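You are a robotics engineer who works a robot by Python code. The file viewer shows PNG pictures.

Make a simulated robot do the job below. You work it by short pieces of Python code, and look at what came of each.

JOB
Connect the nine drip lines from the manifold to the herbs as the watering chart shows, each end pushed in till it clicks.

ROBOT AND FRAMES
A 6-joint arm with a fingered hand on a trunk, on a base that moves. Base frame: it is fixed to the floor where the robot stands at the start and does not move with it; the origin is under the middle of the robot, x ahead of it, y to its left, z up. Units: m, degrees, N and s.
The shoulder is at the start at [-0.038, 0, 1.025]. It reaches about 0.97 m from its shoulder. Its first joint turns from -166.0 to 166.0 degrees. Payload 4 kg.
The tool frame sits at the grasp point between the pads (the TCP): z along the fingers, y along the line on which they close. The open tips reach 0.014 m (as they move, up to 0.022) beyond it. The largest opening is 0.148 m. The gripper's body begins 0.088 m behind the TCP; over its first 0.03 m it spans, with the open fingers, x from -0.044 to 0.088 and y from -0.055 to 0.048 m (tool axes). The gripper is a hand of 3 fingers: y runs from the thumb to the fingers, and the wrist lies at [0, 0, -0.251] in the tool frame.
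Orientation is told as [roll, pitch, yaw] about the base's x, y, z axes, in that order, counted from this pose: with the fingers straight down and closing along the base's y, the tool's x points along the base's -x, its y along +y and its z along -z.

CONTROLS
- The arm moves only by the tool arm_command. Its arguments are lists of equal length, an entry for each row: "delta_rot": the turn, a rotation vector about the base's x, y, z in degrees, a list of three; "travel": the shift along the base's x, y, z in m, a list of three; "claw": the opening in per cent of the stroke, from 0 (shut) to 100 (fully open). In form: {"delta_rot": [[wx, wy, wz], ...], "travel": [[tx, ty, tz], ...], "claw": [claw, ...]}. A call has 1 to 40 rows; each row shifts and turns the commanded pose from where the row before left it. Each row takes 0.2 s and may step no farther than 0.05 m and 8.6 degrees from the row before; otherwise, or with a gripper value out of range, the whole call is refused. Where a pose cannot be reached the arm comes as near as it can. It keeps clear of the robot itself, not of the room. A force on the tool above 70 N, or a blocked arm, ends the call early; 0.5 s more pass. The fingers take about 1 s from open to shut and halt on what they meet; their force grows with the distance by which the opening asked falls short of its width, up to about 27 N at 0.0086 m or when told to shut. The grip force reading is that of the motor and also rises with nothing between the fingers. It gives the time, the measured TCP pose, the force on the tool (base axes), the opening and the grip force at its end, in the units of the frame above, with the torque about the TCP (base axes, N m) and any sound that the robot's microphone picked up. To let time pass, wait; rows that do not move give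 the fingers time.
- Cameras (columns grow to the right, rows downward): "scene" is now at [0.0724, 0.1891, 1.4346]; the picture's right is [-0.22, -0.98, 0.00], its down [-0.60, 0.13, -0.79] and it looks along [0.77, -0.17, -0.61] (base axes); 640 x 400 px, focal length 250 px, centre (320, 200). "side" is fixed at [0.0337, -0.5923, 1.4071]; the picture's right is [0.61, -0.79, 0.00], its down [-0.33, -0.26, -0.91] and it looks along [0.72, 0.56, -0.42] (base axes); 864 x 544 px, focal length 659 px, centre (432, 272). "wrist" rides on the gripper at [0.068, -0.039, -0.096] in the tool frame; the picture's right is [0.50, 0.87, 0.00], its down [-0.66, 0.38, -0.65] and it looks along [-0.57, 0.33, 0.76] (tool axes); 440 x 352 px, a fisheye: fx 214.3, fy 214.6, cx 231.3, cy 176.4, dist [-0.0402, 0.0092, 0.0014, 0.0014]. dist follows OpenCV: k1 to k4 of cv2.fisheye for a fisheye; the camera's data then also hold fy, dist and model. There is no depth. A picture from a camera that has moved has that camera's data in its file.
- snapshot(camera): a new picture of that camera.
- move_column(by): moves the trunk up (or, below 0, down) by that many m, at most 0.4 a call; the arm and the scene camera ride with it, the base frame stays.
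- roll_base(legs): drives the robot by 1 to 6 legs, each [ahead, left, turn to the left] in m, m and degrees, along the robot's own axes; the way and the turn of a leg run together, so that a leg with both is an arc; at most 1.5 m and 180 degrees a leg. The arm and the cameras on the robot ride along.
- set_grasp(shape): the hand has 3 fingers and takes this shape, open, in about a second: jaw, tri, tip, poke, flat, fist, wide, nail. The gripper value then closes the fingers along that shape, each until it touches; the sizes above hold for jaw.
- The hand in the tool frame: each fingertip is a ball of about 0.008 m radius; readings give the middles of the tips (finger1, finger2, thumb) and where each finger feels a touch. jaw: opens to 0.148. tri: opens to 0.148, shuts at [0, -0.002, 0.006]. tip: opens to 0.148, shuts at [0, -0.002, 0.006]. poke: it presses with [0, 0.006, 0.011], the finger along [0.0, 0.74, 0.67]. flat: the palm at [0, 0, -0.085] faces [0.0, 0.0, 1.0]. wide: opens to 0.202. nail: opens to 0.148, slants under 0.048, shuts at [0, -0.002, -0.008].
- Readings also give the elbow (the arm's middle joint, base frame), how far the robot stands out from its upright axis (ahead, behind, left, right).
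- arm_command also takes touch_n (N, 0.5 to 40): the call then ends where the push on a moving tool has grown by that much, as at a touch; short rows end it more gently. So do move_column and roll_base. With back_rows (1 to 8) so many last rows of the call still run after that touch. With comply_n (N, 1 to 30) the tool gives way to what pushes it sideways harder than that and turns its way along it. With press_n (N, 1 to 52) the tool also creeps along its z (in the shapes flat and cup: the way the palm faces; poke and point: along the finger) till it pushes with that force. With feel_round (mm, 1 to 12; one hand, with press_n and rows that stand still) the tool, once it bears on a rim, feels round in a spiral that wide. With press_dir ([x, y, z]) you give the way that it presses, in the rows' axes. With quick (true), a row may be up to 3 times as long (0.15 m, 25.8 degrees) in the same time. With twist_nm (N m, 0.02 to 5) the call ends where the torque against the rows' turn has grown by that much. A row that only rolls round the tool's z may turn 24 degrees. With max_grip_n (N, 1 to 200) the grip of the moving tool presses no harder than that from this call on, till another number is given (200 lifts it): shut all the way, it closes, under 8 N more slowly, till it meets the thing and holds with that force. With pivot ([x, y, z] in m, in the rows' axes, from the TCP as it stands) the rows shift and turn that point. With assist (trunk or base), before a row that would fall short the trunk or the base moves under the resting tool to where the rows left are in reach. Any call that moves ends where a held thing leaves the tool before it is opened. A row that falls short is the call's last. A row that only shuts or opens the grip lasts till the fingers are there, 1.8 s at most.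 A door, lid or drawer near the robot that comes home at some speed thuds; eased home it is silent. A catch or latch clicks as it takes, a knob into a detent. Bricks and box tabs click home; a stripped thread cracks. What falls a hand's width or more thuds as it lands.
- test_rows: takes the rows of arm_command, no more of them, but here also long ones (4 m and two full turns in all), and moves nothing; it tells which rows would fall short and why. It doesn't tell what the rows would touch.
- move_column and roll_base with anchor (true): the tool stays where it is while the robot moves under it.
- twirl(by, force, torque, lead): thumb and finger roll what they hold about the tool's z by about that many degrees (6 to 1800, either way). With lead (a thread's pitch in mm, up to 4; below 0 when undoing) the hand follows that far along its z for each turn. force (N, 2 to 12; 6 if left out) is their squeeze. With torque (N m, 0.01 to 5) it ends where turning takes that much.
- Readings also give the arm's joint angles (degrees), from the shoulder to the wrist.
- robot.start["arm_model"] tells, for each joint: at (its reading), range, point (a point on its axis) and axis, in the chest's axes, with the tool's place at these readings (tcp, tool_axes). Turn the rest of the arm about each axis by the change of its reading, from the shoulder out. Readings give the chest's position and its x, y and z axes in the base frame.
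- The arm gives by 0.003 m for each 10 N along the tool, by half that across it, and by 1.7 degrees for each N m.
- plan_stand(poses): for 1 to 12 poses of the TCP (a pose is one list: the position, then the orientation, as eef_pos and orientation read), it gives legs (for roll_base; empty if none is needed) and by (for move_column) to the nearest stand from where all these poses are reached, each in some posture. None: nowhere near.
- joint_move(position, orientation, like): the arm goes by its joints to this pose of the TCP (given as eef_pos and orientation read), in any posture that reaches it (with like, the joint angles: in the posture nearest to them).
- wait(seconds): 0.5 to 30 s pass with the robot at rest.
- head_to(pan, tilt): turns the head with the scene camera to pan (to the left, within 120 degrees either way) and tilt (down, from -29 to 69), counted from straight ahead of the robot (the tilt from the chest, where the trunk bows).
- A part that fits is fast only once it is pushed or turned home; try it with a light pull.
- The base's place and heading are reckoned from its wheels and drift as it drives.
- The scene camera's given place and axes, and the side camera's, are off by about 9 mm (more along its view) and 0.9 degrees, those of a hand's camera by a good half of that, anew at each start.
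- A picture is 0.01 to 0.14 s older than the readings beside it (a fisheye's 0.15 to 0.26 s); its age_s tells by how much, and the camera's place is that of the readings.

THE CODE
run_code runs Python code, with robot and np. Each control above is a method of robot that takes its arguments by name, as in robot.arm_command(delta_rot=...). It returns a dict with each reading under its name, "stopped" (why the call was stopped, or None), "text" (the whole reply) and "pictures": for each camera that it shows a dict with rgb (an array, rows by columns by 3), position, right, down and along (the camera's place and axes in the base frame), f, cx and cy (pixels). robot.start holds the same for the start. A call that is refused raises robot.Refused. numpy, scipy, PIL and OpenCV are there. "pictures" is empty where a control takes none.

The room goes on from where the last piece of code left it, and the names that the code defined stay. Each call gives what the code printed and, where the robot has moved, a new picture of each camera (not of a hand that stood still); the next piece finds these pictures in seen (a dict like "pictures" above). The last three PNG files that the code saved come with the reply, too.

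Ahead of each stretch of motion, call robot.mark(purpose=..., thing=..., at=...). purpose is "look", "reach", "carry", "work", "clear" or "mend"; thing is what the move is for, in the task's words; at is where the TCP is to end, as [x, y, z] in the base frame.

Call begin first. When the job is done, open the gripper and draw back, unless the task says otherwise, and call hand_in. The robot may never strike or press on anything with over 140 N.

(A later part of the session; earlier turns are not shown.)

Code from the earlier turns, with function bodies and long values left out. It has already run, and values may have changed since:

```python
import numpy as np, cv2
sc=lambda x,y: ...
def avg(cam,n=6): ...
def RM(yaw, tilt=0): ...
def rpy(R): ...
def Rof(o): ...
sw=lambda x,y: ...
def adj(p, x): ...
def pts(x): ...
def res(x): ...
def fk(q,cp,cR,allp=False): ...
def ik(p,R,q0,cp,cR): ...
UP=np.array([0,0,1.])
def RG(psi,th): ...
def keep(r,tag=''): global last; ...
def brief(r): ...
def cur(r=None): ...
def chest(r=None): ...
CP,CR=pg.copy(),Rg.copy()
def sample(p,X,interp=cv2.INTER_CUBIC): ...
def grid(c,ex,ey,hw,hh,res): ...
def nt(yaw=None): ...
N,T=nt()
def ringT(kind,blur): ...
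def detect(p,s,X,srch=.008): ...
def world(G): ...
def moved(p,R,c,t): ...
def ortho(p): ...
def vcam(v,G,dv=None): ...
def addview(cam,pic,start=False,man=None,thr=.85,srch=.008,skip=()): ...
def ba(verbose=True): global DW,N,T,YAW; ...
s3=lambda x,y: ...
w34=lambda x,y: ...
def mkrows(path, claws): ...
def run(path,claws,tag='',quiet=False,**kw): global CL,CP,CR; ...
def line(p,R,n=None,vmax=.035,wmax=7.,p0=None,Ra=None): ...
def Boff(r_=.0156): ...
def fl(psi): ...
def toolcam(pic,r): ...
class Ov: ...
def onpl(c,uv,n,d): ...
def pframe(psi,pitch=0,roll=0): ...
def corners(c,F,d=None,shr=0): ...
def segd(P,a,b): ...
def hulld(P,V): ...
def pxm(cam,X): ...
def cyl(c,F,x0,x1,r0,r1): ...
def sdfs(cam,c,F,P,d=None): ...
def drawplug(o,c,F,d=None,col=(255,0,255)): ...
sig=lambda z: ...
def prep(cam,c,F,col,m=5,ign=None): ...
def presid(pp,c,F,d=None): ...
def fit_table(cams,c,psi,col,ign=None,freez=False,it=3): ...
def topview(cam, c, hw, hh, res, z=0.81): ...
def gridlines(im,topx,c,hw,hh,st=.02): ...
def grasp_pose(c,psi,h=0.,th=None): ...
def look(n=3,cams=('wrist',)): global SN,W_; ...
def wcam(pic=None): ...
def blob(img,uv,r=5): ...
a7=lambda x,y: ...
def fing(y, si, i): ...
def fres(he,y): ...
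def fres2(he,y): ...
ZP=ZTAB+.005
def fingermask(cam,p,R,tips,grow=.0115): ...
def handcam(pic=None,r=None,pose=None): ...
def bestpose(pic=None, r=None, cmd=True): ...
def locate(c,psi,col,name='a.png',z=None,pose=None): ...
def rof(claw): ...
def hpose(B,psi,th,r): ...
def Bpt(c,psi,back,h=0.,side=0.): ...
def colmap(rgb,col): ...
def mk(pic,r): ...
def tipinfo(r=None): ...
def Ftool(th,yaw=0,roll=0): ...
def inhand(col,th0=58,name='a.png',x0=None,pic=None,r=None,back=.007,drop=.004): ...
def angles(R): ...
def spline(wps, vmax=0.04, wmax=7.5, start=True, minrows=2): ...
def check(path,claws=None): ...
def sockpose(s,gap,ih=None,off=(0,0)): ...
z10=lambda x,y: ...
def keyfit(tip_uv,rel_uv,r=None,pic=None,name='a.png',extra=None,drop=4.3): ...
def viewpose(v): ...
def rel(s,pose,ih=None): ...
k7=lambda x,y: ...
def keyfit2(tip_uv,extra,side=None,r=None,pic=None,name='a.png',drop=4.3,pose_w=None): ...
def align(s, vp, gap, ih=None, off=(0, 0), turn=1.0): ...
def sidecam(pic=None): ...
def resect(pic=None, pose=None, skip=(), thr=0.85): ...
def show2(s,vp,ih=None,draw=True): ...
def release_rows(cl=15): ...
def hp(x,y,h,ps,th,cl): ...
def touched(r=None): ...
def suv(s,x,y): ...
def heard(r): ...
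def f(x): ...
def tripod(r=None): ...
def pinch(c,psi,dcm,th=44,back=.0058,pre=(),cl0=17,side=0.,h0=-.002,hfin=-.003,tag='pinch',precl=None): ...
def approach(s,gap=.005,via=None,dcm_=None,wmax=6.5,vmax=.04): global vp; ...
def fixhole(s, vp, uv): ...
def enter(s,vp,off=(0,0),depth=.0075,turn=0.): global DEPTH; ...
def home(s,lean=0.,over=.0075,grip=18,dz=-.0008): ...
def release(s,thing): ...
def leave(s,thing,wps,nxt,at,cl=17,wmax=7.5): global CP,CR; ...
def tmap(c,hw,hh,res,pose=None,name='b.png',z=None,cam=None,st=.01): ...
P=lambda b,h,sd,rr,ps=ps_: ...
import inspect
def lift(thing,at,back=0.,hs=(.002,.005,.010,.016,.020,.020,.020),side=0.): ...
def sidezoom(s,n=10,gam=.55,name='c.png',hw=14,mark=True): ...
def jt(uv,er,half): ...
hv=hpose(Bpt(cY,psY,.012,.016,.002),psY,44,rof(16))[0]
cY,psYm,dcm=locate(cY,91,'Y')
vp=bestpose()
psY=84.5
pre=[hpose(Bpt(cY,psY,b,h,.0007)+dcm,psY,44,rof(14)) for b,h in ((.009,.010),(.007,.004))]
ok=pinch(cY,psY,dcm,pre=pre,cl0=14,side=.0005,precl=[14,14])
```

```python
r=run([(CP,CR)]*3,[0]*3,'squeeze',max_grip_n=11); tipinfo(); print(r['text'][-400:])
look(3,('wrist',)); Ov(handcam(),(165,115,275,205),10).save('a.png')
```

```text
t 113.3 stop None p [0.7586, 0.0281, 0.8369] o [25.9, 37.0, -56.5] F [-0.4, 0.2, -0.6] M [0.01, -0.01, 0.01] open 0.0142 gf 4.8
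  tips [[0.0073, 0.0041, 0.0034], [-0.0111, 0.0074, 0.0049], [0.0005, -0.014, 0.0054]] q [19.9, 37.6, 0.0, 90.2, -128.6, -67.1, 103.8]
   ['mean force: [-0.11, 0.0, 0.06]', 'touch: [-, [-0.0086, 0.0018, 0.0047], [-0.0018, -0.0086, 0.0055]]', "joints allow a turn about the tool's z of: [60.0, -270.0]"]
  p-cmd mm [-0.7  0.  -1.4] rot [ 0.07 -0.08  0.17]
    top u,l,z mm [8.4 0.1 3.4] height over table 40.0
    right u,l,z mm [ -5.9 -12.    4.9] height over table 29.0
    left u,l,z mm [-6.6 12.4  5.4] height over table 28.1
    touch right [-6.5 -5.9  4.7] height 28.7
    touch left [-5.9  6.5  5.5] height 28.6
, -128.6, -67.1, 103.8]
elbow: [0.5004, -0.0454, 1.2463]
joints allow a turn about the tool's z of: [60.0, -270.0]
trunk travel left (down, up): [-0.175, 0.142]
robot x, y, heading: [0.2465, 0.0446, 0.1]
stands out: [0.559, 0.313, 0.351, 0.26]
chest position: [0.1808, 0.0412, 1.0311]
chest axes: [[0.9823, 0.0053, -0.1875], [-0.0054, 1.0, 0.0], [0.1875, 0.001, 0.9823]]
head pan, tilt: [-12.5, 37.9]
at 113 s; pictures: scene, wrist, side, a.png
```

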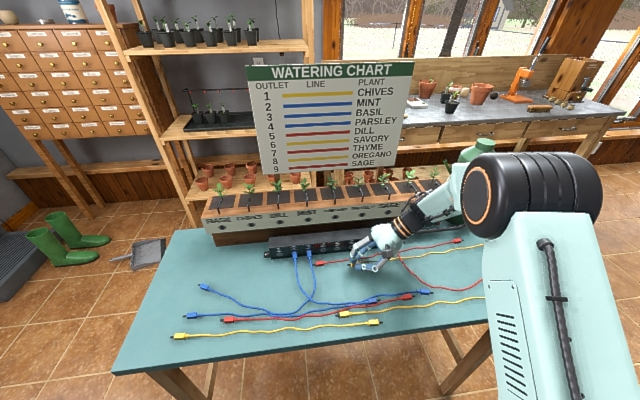

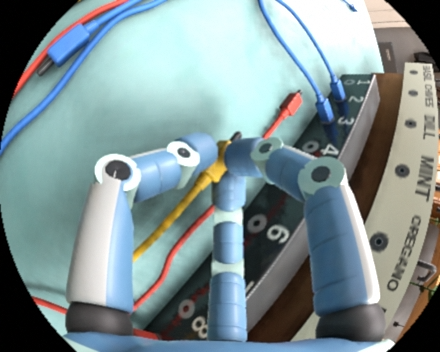

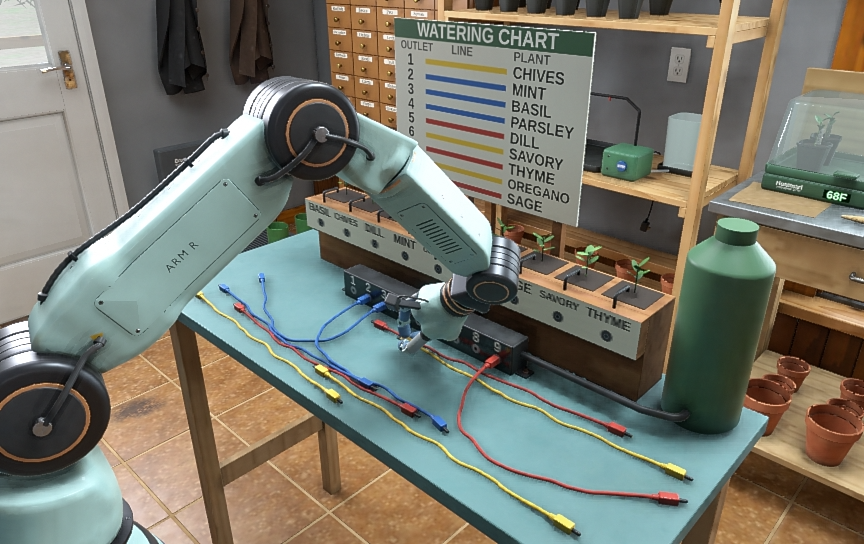

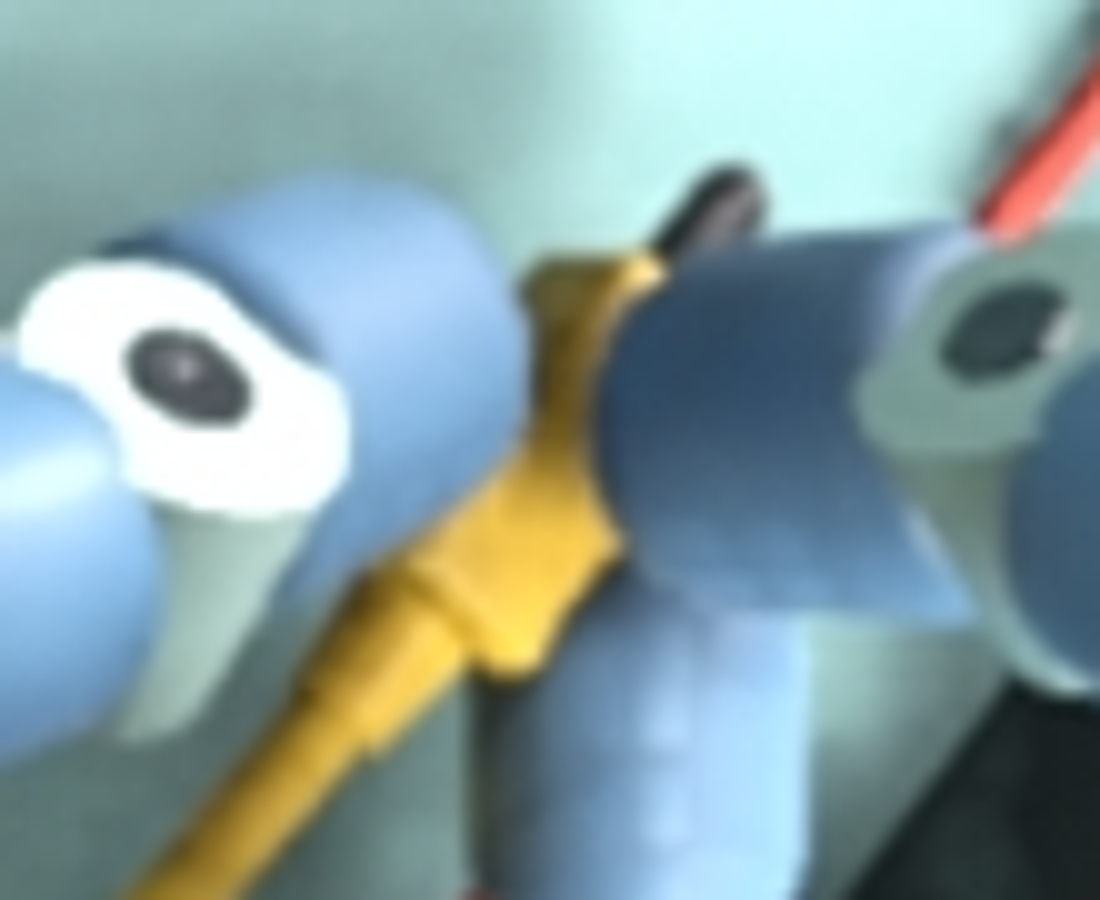

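```python
IH=keyfit2(z10(731,198),[((1,1,1),z10(645,266)),((1,1,-1),z10(548,268)),((-1,-1,1),z10(512,668)),((-1,1,1),z10(418,568))])
print(sockpose('o8',.006))
```

```text
in hand: th,yaw,roll,fwd,left,up [44.4  4.7  0.2  4.7 -0.2 -3.5] sd [1.5 1.1 3.5 0.4 0.5 0.9] res [-0.2  0.7  0.1 -0.4 -0.  -1.7  0.7  0.4 -0.7 -0.4 -0.8  1.2  0.  -0.4 -0.4  0.5] tip u,l,z [11.   2.2 26.9]
(array([ 0.7827, -0.0658,  0.8324]), np.float64(-10.046813219013838), np.float64(44.356097268683015))
at 113 s; pictures: a.png
```

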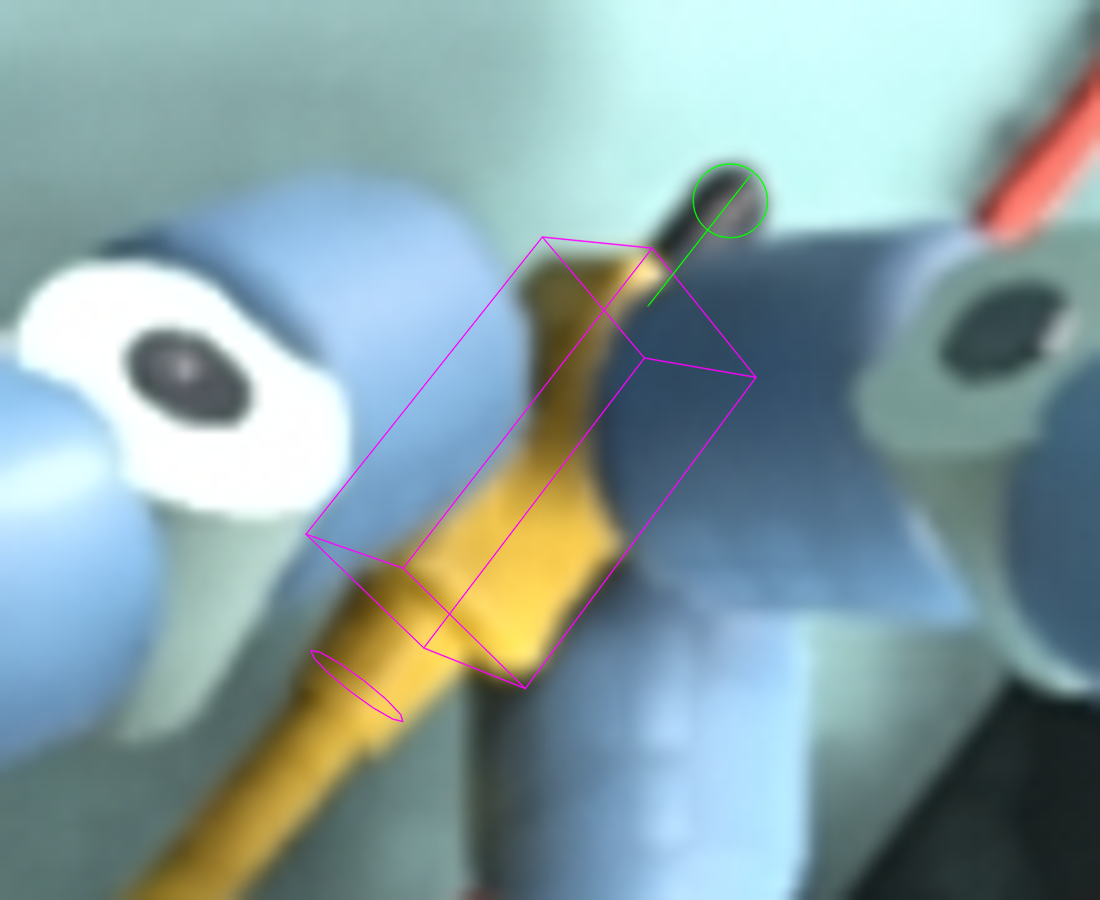

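```python
dcm=np.array([0,0,.001])
robot.mark(purpose="carry",thing="yellow drip line to outlet 8",at=[float(v) for v in sockpose('o8',.006)[0]])
approach('o8',gap=.006,via=lambda pg,ps,th:[(np.array([.742,.005,.846]),55,44),(np.array([.742,-.035,.846]),18,44),(np.array([.757,-.06,.838]),ps+3,th)])
sidezoom('o8')
```

```text
18 rows: every row is in reach
fingertips at the last pose, as now bent (base frame): [[0.789, -0.067, 0.835], [0.779, -0.078, 0.824], [0.782, -0.053, 0.823]]
  qmin [  11.   19.    0.   91. -128.  -66.   66.] qmax [ 23.  37.   0. 130.  -5. -22. 104.] max step [ 2.  2.  0.  5. 13.  4.  6.]
t 117.4 stop None p [0.7816, -0.0641, 0.8326] o [26.0, 37.2, -151.2] F [0.5, -0.5, -0.1] M [0.02, -0.02, 0.03] open 0.0132 gf 5.2
  tips [[0.0054, 0.0039, 0.0028], [-0.0111, 0.0074, 0.0049], [0.0005, -0.014, 0.0054]] q [11.2, 22.8, 0.0, 124.1, -5.1, -22.0, 65.8]
   ['mean force: [0.37, -0.02, 0.25]', 'touch: [-, [-0.0078, 0.0021, 0.0052], [-0.0019, -0.0078, 0.0052]]', "joints allow a turn about the tool's z of: [100.0, -240.0]"]
  p-cmd mm [-1.1  1.7 -0.8] rot [ 0.01  0.07 -0.04]
    top u,l,z mm [ 6.6 -0.7  2.8] height over table 34.9
    right u,l,z mm [ -5.9 -12.    4.9] height over table 24.7
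    left u,l,z mm [-6.6 12.4  5.4] height over table 23.8
    touch right [-5.7 -5.7  5.2] height 24.6
    touch left [-5.5  5.8  5.2] height 24.7
rings ['sage', 'savory', 'thyme', 'o7'] corr [-0.08  0.05  0.04 -1.14 -0.64 -0.99] rms 0.61
o8 tip: gap 8.6 right -0.8 up -0.8 mm; axis right -0.0 up -0.1 deg
wrist origin (185, 95) x10; side origin (np.int64(445), np.int64(328)) x20 from column 900
at 117 s; pictures: scene, wrist, side, b.png, a.png, c.png
```

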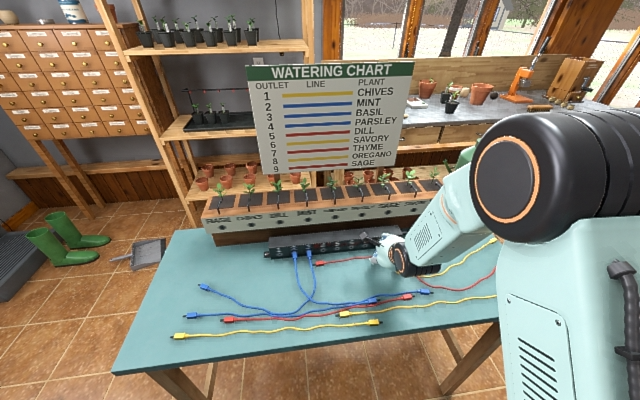

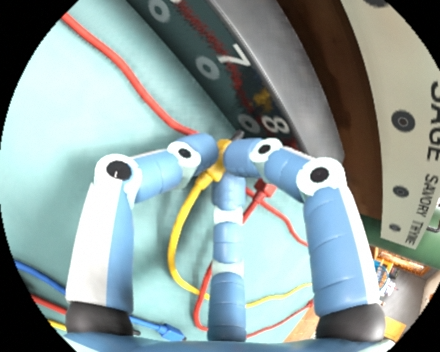

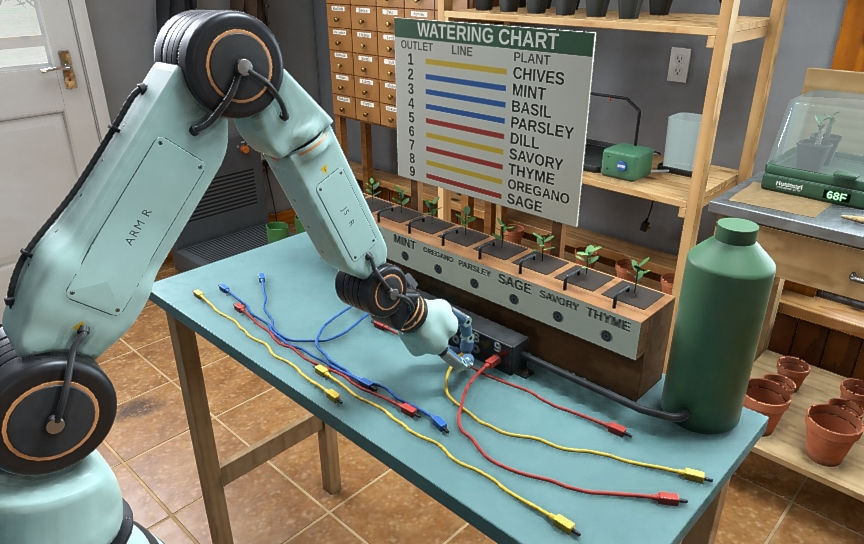

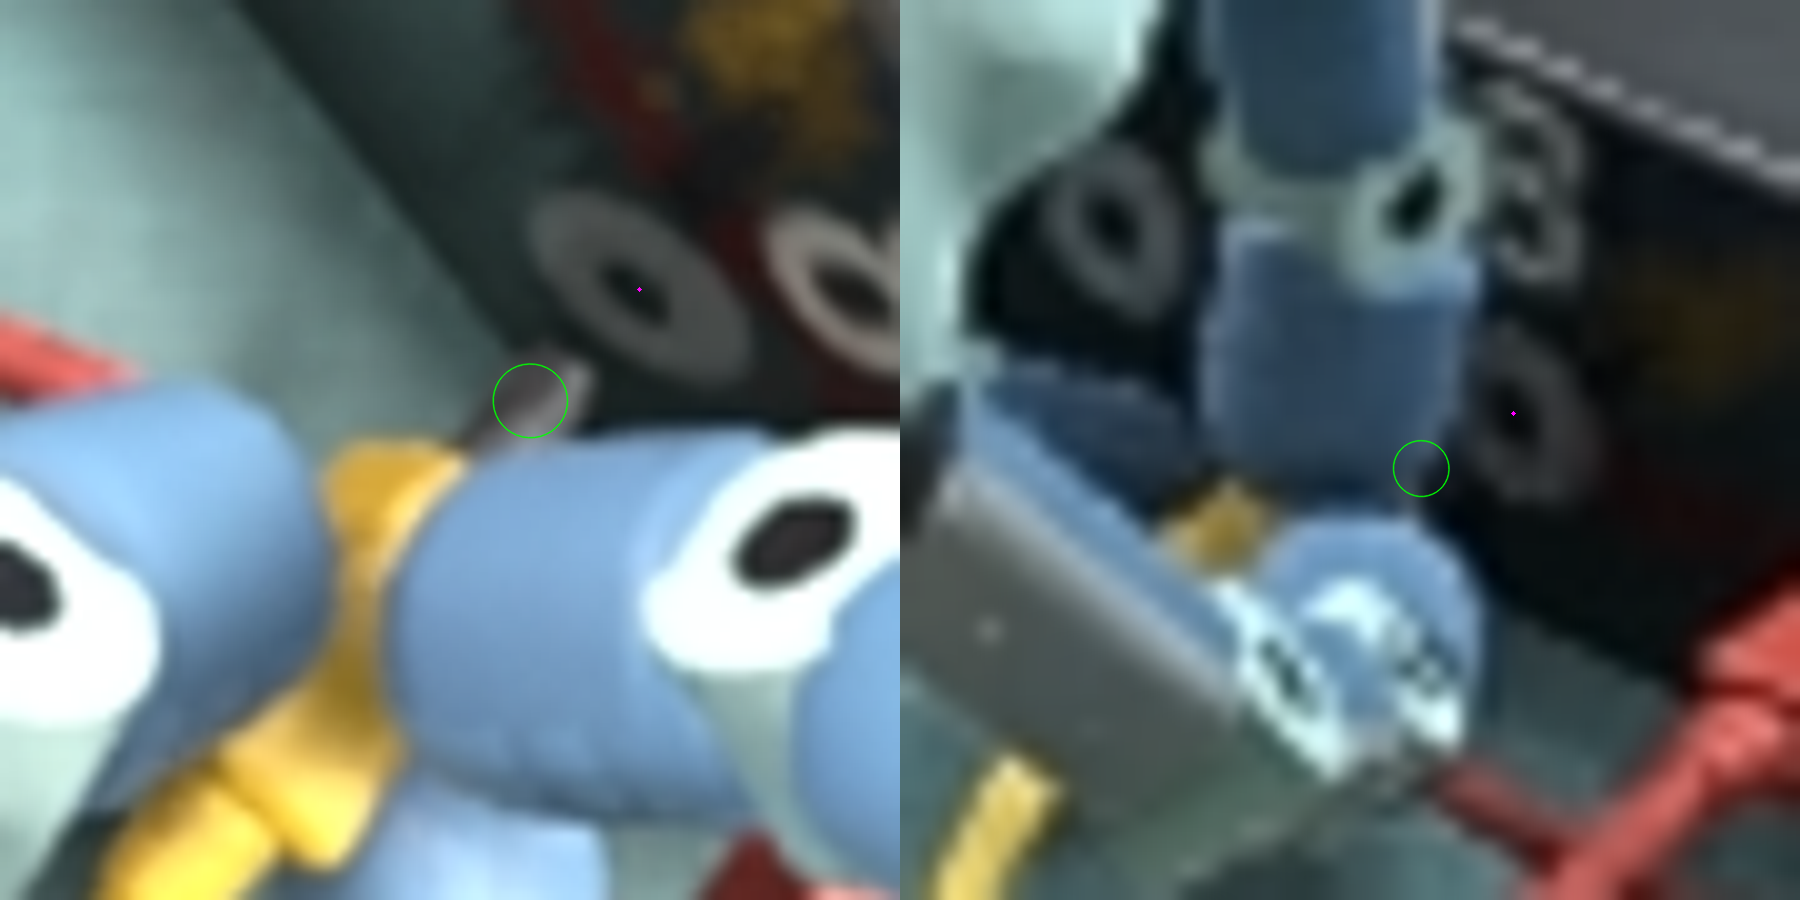

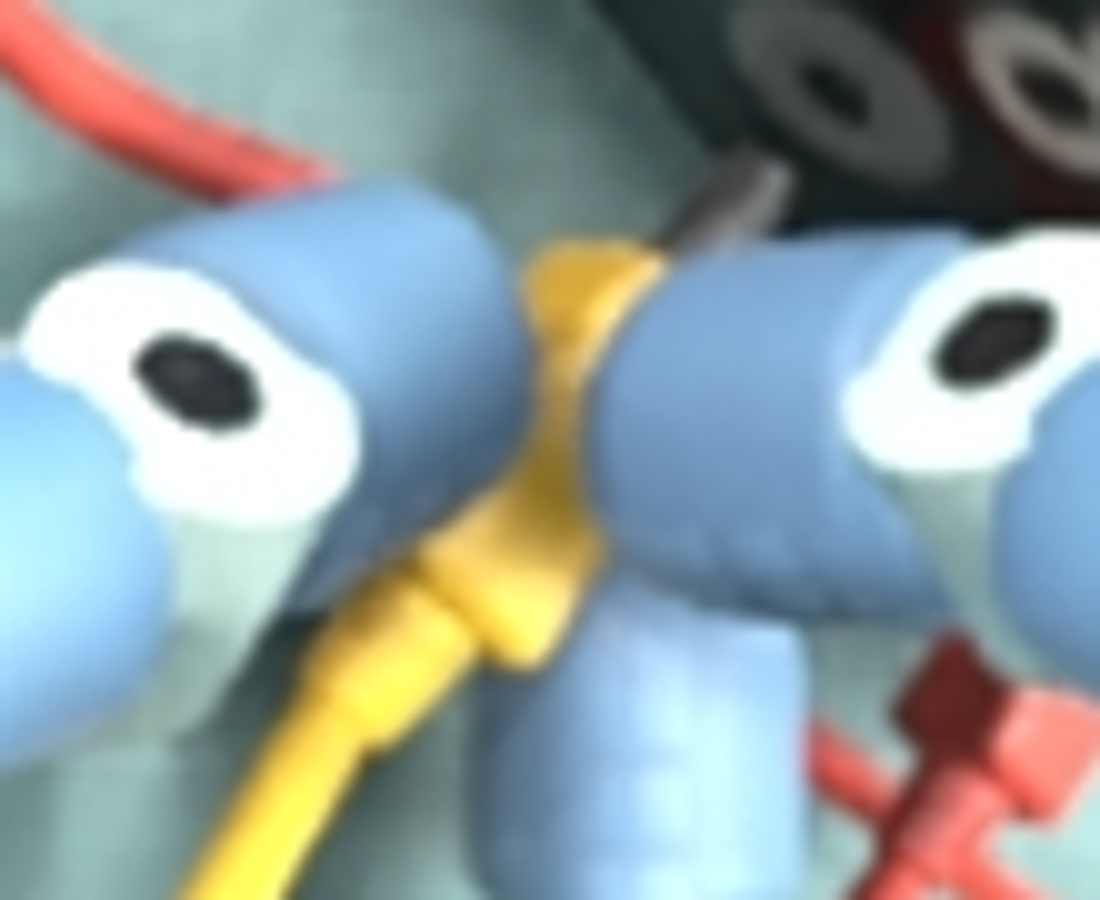

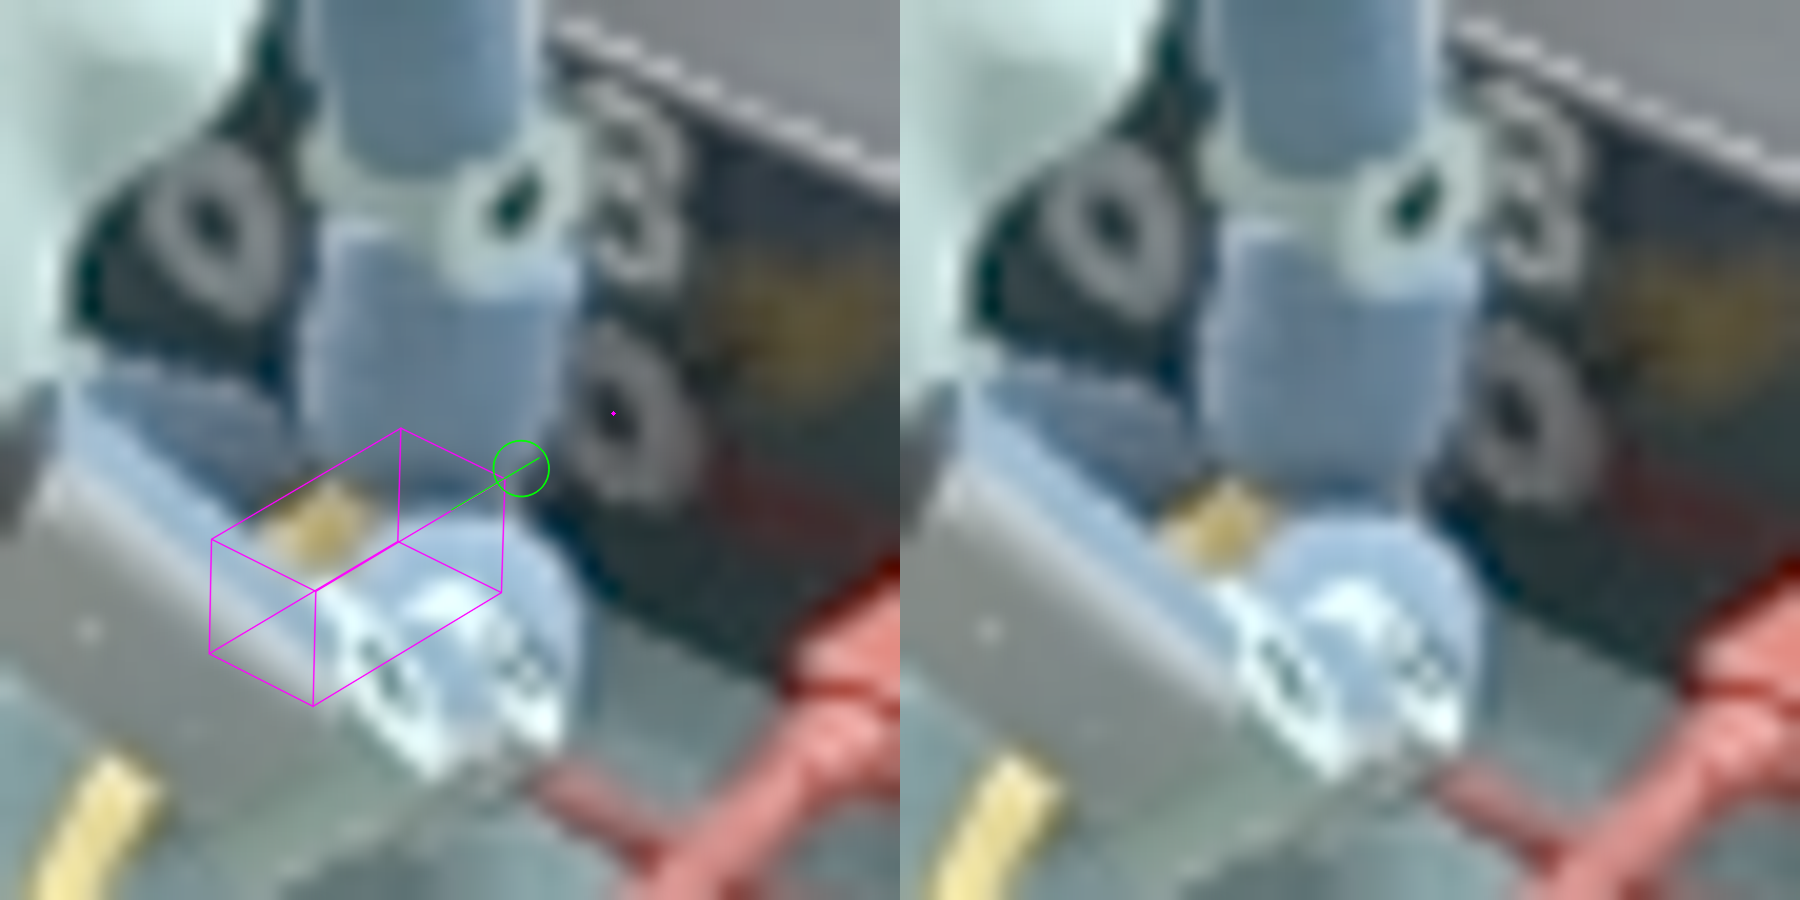

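```python
vp=fixhole('o8',vp,z10(837,92))
IH=keyfit2(z10(752,187),[((1,1,1),z10(652,256)),((1,1,-1),z10(550,252)),((-1,-1,1),z10(520,660)),((-1,1,1),z10(428,552))],drop=3.8)
rel('o8',vp); sidezoom('o8')
```

```text
hole shift mm [0.2  0.01 0.11]
in hand: th,yaw,roll,fwd,left,up [42.4  4.9 -0.5  5.5 -0.1 -3.2] sd [1.5 1.1 3.6 0.4 0.5 0.9] res [-0.8  0.6  0.7 -0.5  1.4 -1.3  0.7  0.1 -1.1  0.  -0.9  1.2 -0.1 -0.3 -0.2  0.4] tip u,l,z [12.5  2.5 26.6]
o8 tip: gap 7.5 right -1.0 up 0.6 mm; axis right -0.2 up 1.9 deg
at 117 s; pictures: a.png, c.png
```

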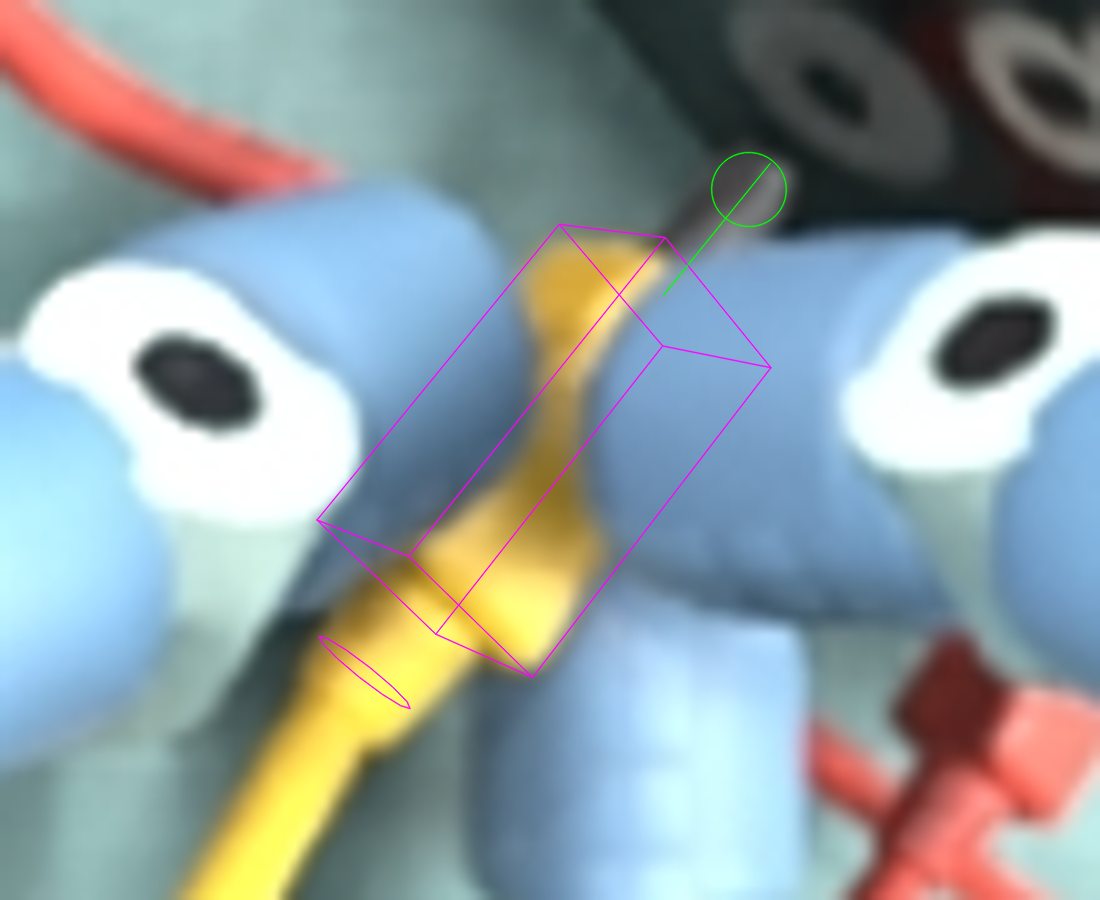

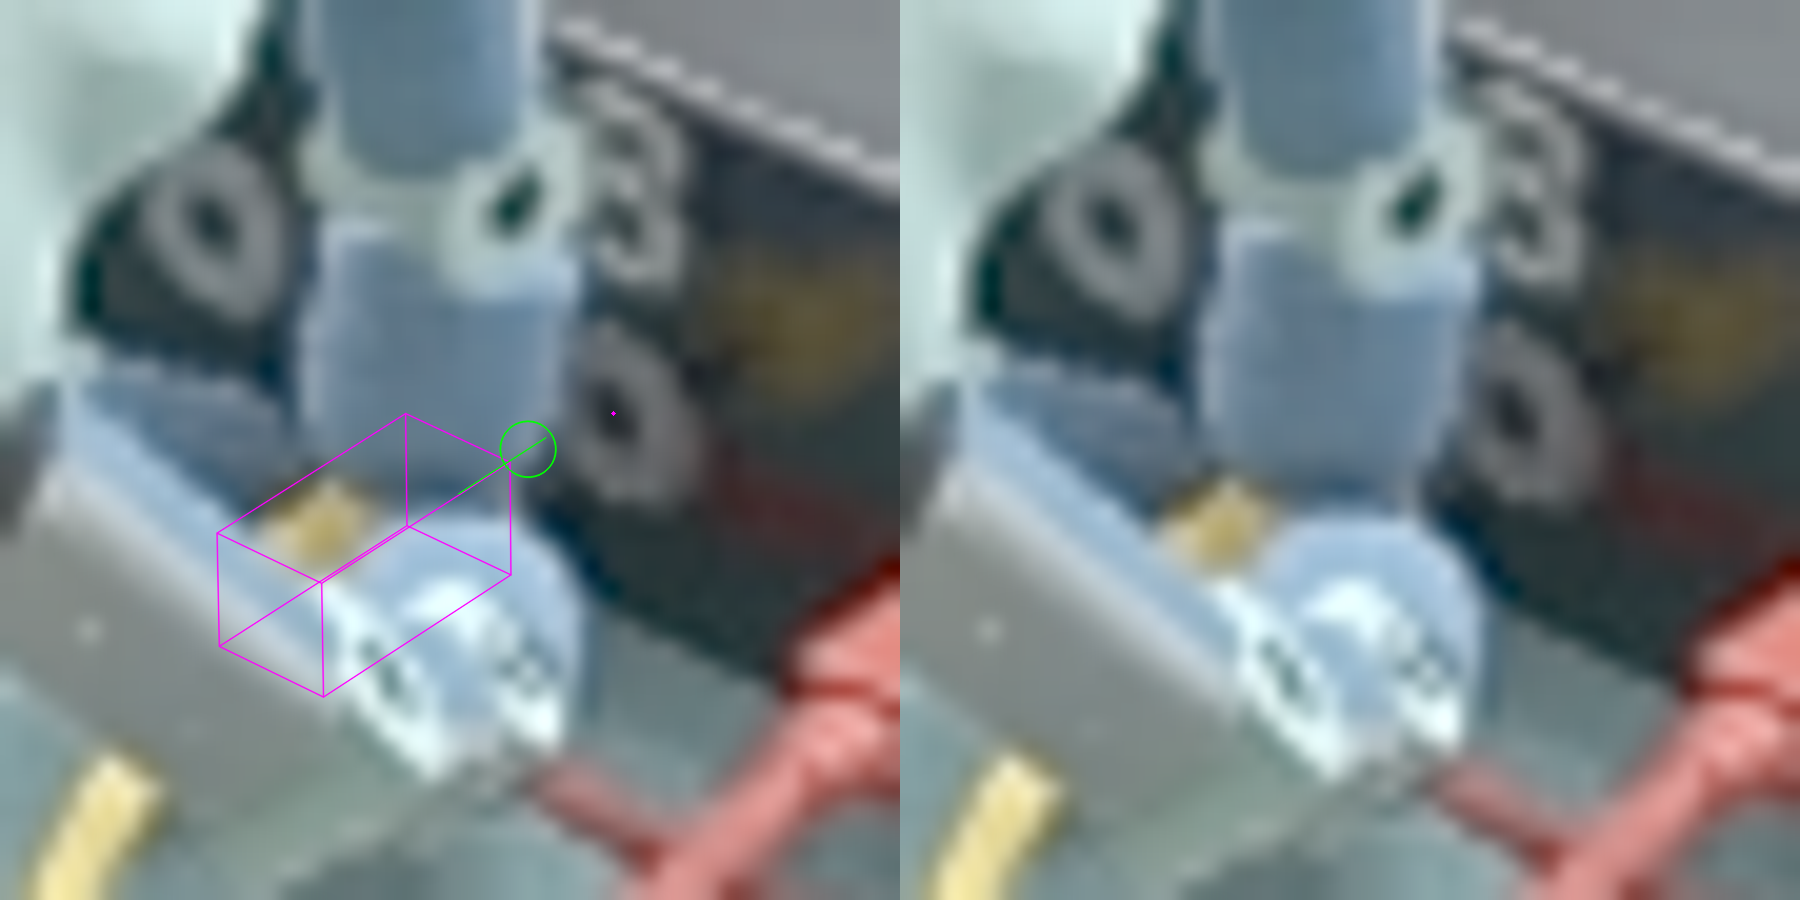

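```python
src=inspect.getsource(keyfit2).replace("xp=np.array([60,0,0,7,0,-drop]); sd=np.array([20,4,8,6,.6,1.5])","xp=np.array([50,0,0,7,-.7,-drop]); sd=np.array([20,5,8,6,.45,1.5])")
open('k2.py','w').write(src); exec(compile(src,'k2.py','exec'))
IH=keyfit2(z10(752,187),[((1,1,1),z10(652,256)),((1,1,-1),z10(550,252)),((-1,-1,1),z10(520,660)),((-1,1,1),z10(428,552))],drop=4.0,name='c.png')
rel('o8',vp)
robot.mark(purpose="work",thing="yellow drip line into outlet 8",at=[float(v) for v in vp[0]+N*.018])
v2=enter('o8',vp,off=(0,-.0007))
```

```text
in hand: th,yaw,roll,fwd,left,up [41.7  5.5 -0.5  5.7 -0.7 -4. ] sd [1.5 1.1 3.6 0.4 0.4 0.8] res [-0.7  0.6  0.6 -0.3  1.5 -1.3  0.8 -0.  -1.   0.2 -0.4  1.1 -0.1 -0.2  0.1  0. ] tip u,l,z [12.5  2.3 27.1]
o8 tip: gap 7.2 right -0.7 up 0.2 mm; axis right -0.9 up 2.6 deg
t 119.3 stop stopped in row 6: the force on the tool changed by as much as was asked; the commanded pose now lies on the row's line, as far along as the tool got p [0.7922, -0.0664, 0.8325] o [26.1, 37.4, -151.1] F [0.7, 0.2, 3.0] M [-0.02, -0.06, 0.02] open 0.0145 gf 10.6
  tips [[0.0063, 0.0042, 0.0022], [-0.0099, 0.0085, 0.0049], [0.0001, -0.0129, 0.0045]] q [11.1, 23.7, 0.0, 122.0, -5.2, -21.0, 66.0]
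   ['touch: [[0.0026, 0.0029, 0.0106], [-0.0078, 0.0034, 0.0043], [-0.002, -0.0081, 0.0045]]', "joints allow a turn about the tool's z of: [100.0, -240.0]", "stopped in row 6: the force on the tool changed by as much as was asked; the commanded pose now lies on the row's line, as far along as the tool got"]
  p-cmd mm [-5.1  1.5  0. ] rot [ 0.03 -0.14 -0.  ]
    top u,l,z mm [ 7.6 -0.5  2.2] height over table 35.9
    right u,l,z mm [ -4.3 -12.3   4.9] height over table 25.7
    left u,l,z mm [-6.4 11.2  4.5] height over table 24.5
    touch top [ 3.7 -1.2 10.6] height 27.2
    touch right [-5.1 -6.8  4.3] height 25.6
    touch left [-5.8  6.   4.5] height 24.9
rings ['sage', 'savory', 'thyme', 'o6', 'o7'] corr [-0.08  0.03  0.03 -0.17  0.62 -0.04] rms 0.35
o8 tip: gap -4.0 right -0.2 up 0.7 mm; axis right -0.8 up 2.8 deg
at 119 s; pictures: scene, wrist, side, c.png, a.png
```

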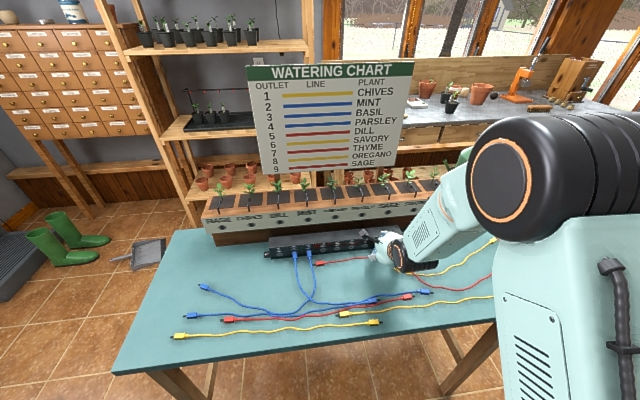

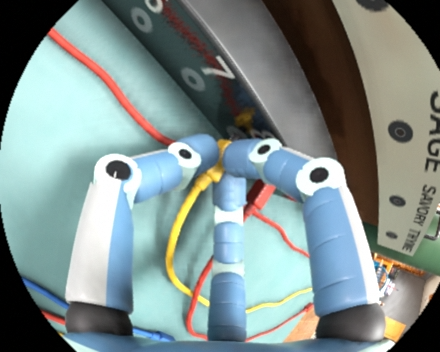

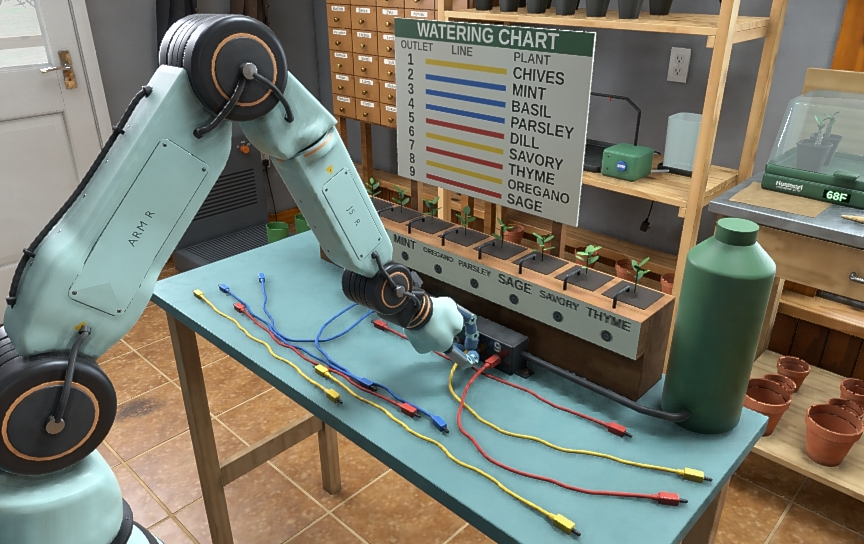

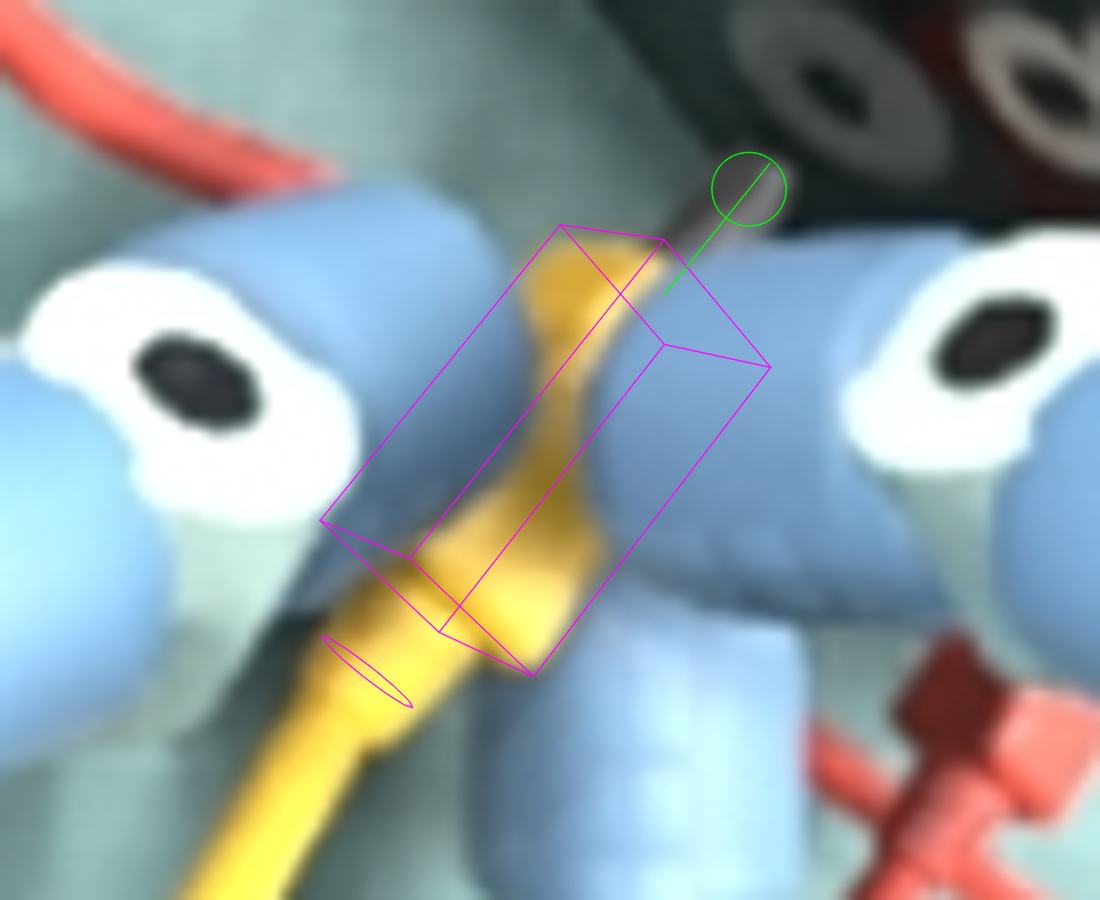

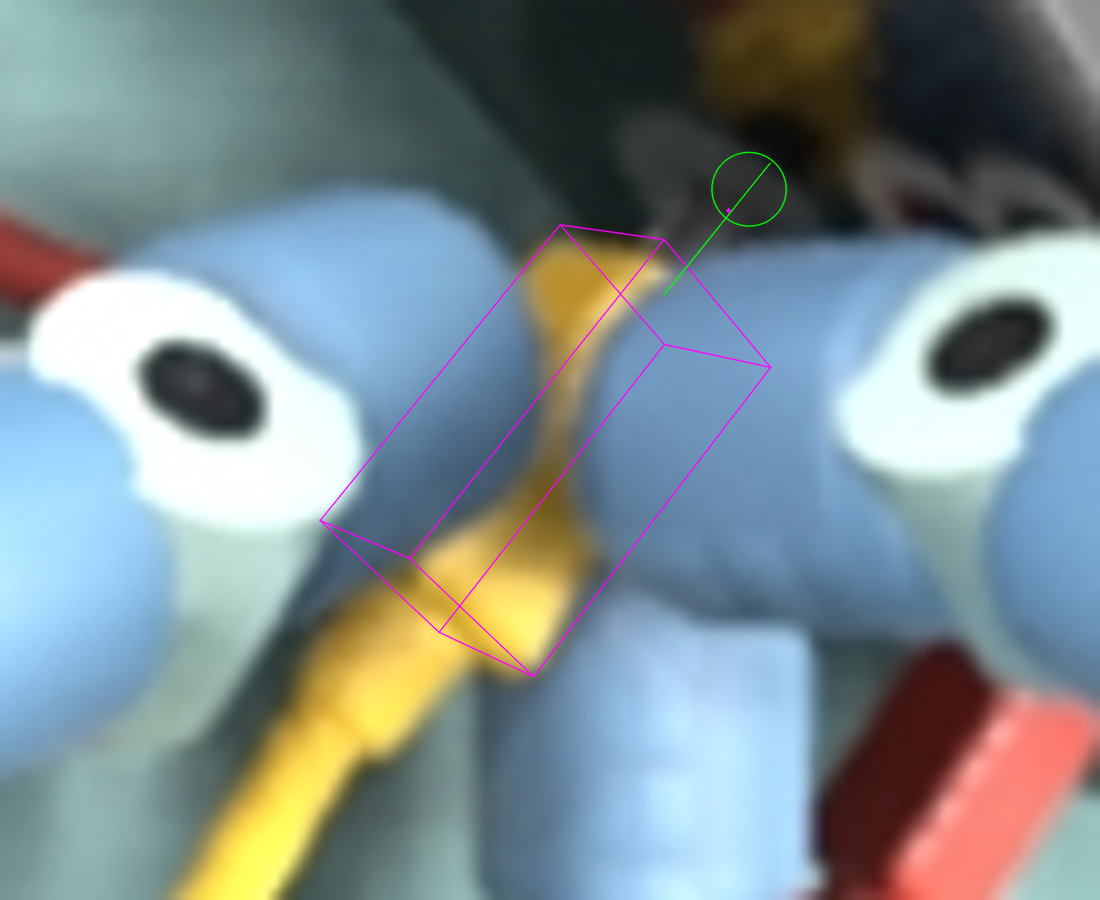

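```python
h=home('o8',lean=0,dz=0.0002,over=.0078)
```

```text
t 120.9 stop None p [0.8012, -0.068, 0.8348] o [26.3, 37.6, -151.1] F [-15.2, 2.5, 8.8] M [-0.01, -0.22, 0.0] open 0.0146 gf 17.9
  tips [[0.0009, 0.0016, -0.0015], [-0.0099, 0.0085, 0.0049], [-0.0003, -0.012, 0.0034]] q [11.0, 24.3, 0.0, 120.2, -5.3, -19.9, 66.2]
   ['touch: [[-0.0018, -0.001, 0.0074], [-0.0075, 0.0035, 0.0041], [-0.002, -0.0083, 0.0043]]', "joints allow a turn about the tool's z of: [100.0, -240.0]"]
  p-cmd mm [-5.9 -0.2  2.1] rot [-0.04 -0.25 -0.12]
    top u,l,z mm [ 1.6 -0.9 -1.5] height over table 36.7
    right u,l,z mm [ -4.3 -12.3   4.9] height over table 28.0
    left u,l,z mm [-6.3 10.2  3.4] height over table 27.7
    touch top [-2.1 -0.   7.4] height 27.8
    touch right [-4.7 -6.8  4.1] height 28.2
    touch left [-5.9  6.2  4.3] height 27.3
HEARD False
rings ['sage', 'savory', 'thyme', 'o6', 'o7'] corr [-0.12  0.04  0.07 -1.29  0.71 -0.59] rms 0.58
o8 tip: gap -12.0 right -0.1 up 3.0 mm; axis right -0.8 up 3.0 deg
at 121 s; pictures: scene, wrist, side, a.png
```

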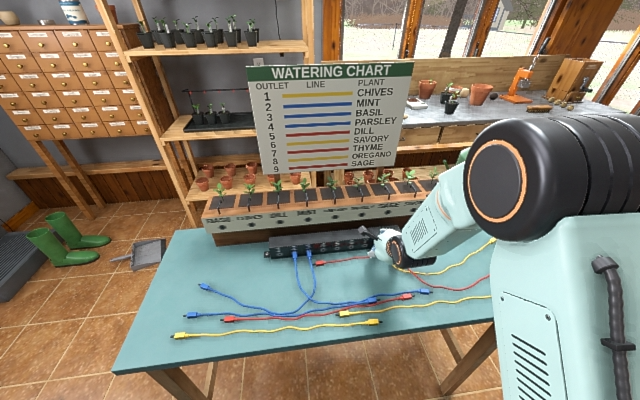

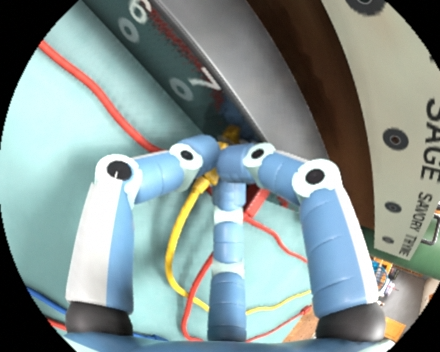

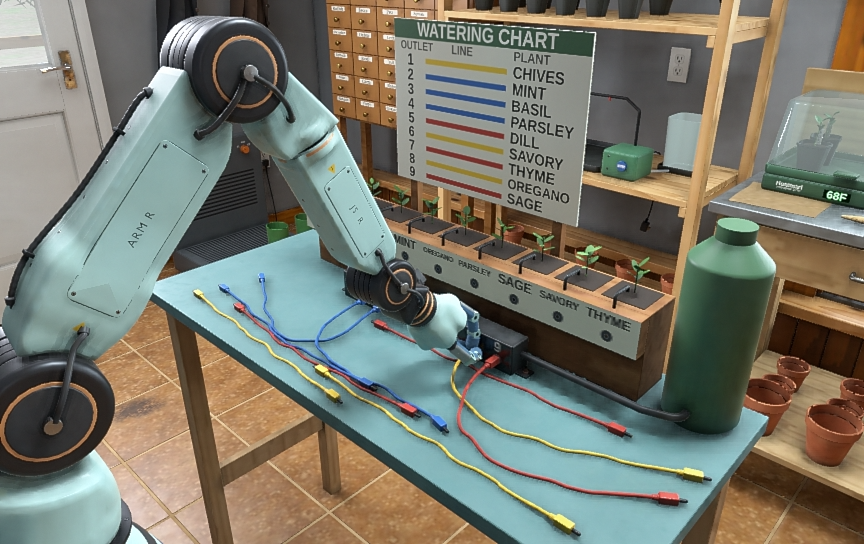

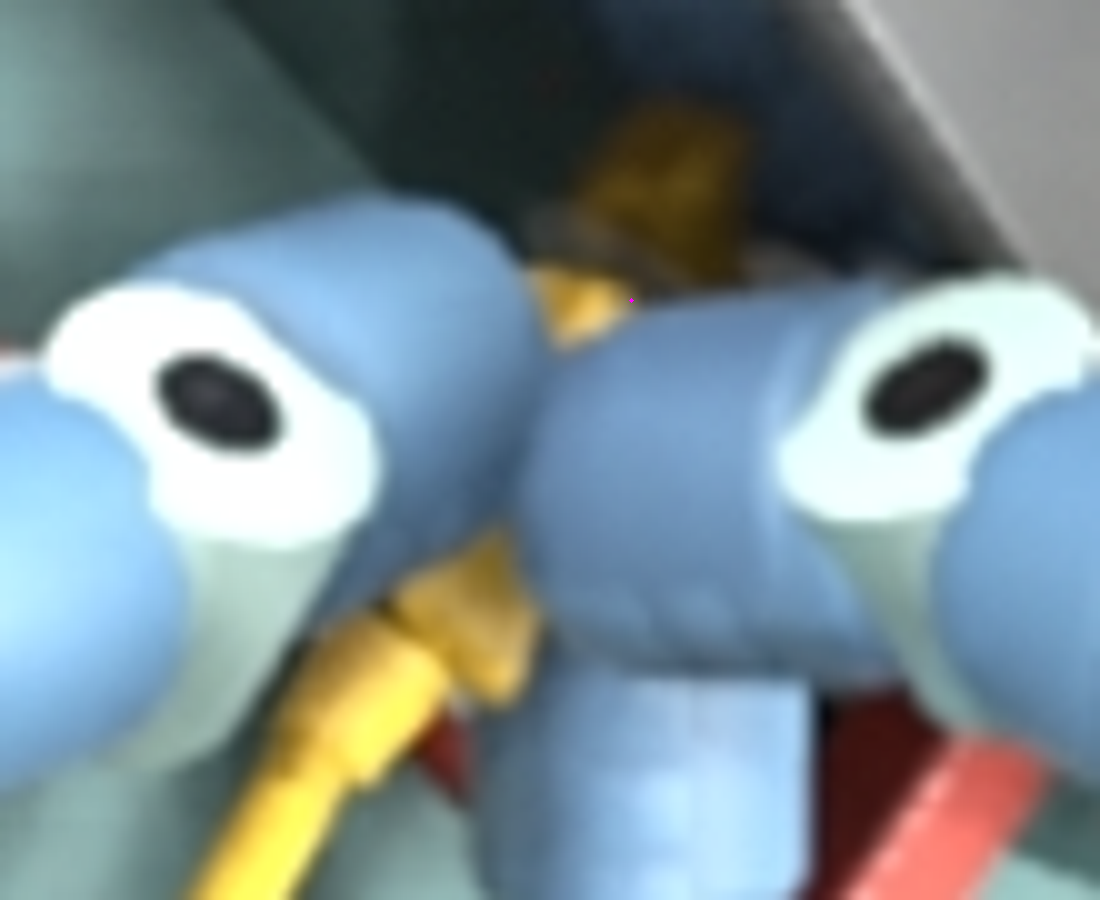

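```python
p0=CP.copy()
r=run([(p0+UP*.001,CR),(p0+UP*.002+N*.0003,CR),(p0+UP*.0025+N*.0005,CR)],[0]*3,'home'); tipinfo(); print('HEARD',heard(r))
look(2,('wrist',)); v3=resect(); rel('o8',v3); o=Ov(handcam(pose=v3),(165,115,275,205),10); o.dot(DW['o8']); o.save('a.png')
```

```text
t 121.6 stop None p [0.8019, -0.0677, 0.8344] o [26.1, 37.2, -151.2] F [-13.4, 0.8, 4.3] M [0.05, -0.13, 0.0] open 0.0148 gf 18.2
  tips [[0.0, 0.0002, -0.0016], [-0.0102, 0.0067, 0.0044], [0.0001, -0.0132, 0.0045]] q [11.0, 24.3, 0.0, 120.0, -5.4, -19.3, 66.3]
   ['touch: [[-0.0022, -0.0006, 0.0063], [-0.0066, 0.0031, 0.0042], [-0.0016, -0.0087, 0.0036]]', "joints allow a turn about the tool's z of: [100.0, -240.0]", 'heard: snap']
  p-cmd mm [-5.7  0.1 -0.8] rot [-0.1   0.18 -0.1 ]
    top u,l,z mm [ 0.1 -0.2 -1.6] height over table 35.3
    right u,l,z mm [ -5.5 -10.9   4.4] height over table 27.1
    left u,l,z mm [-6.5 11.5  4.5] height over table 26.3
    touch top [-2.2 -0.6  6.3] height 28.1
    touch right [-4.2 -6.   4.2] height 28.2
    touch left [-5.7  6.7  3.6] height 27.5
HEARD snap
rings ['sage', 'savory', 'thyme', 'o6', 'o7'] corr [-0.13 -0.02  0.03 -1.08  0.29 -0.4 ] rms 0.5
o8 tip: gap -12.9 right 0.2 up 3.0 mm; axis right -0.8 up 2.7 deg
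at 122 s; pictures: scene, wrist, side, a.png
```

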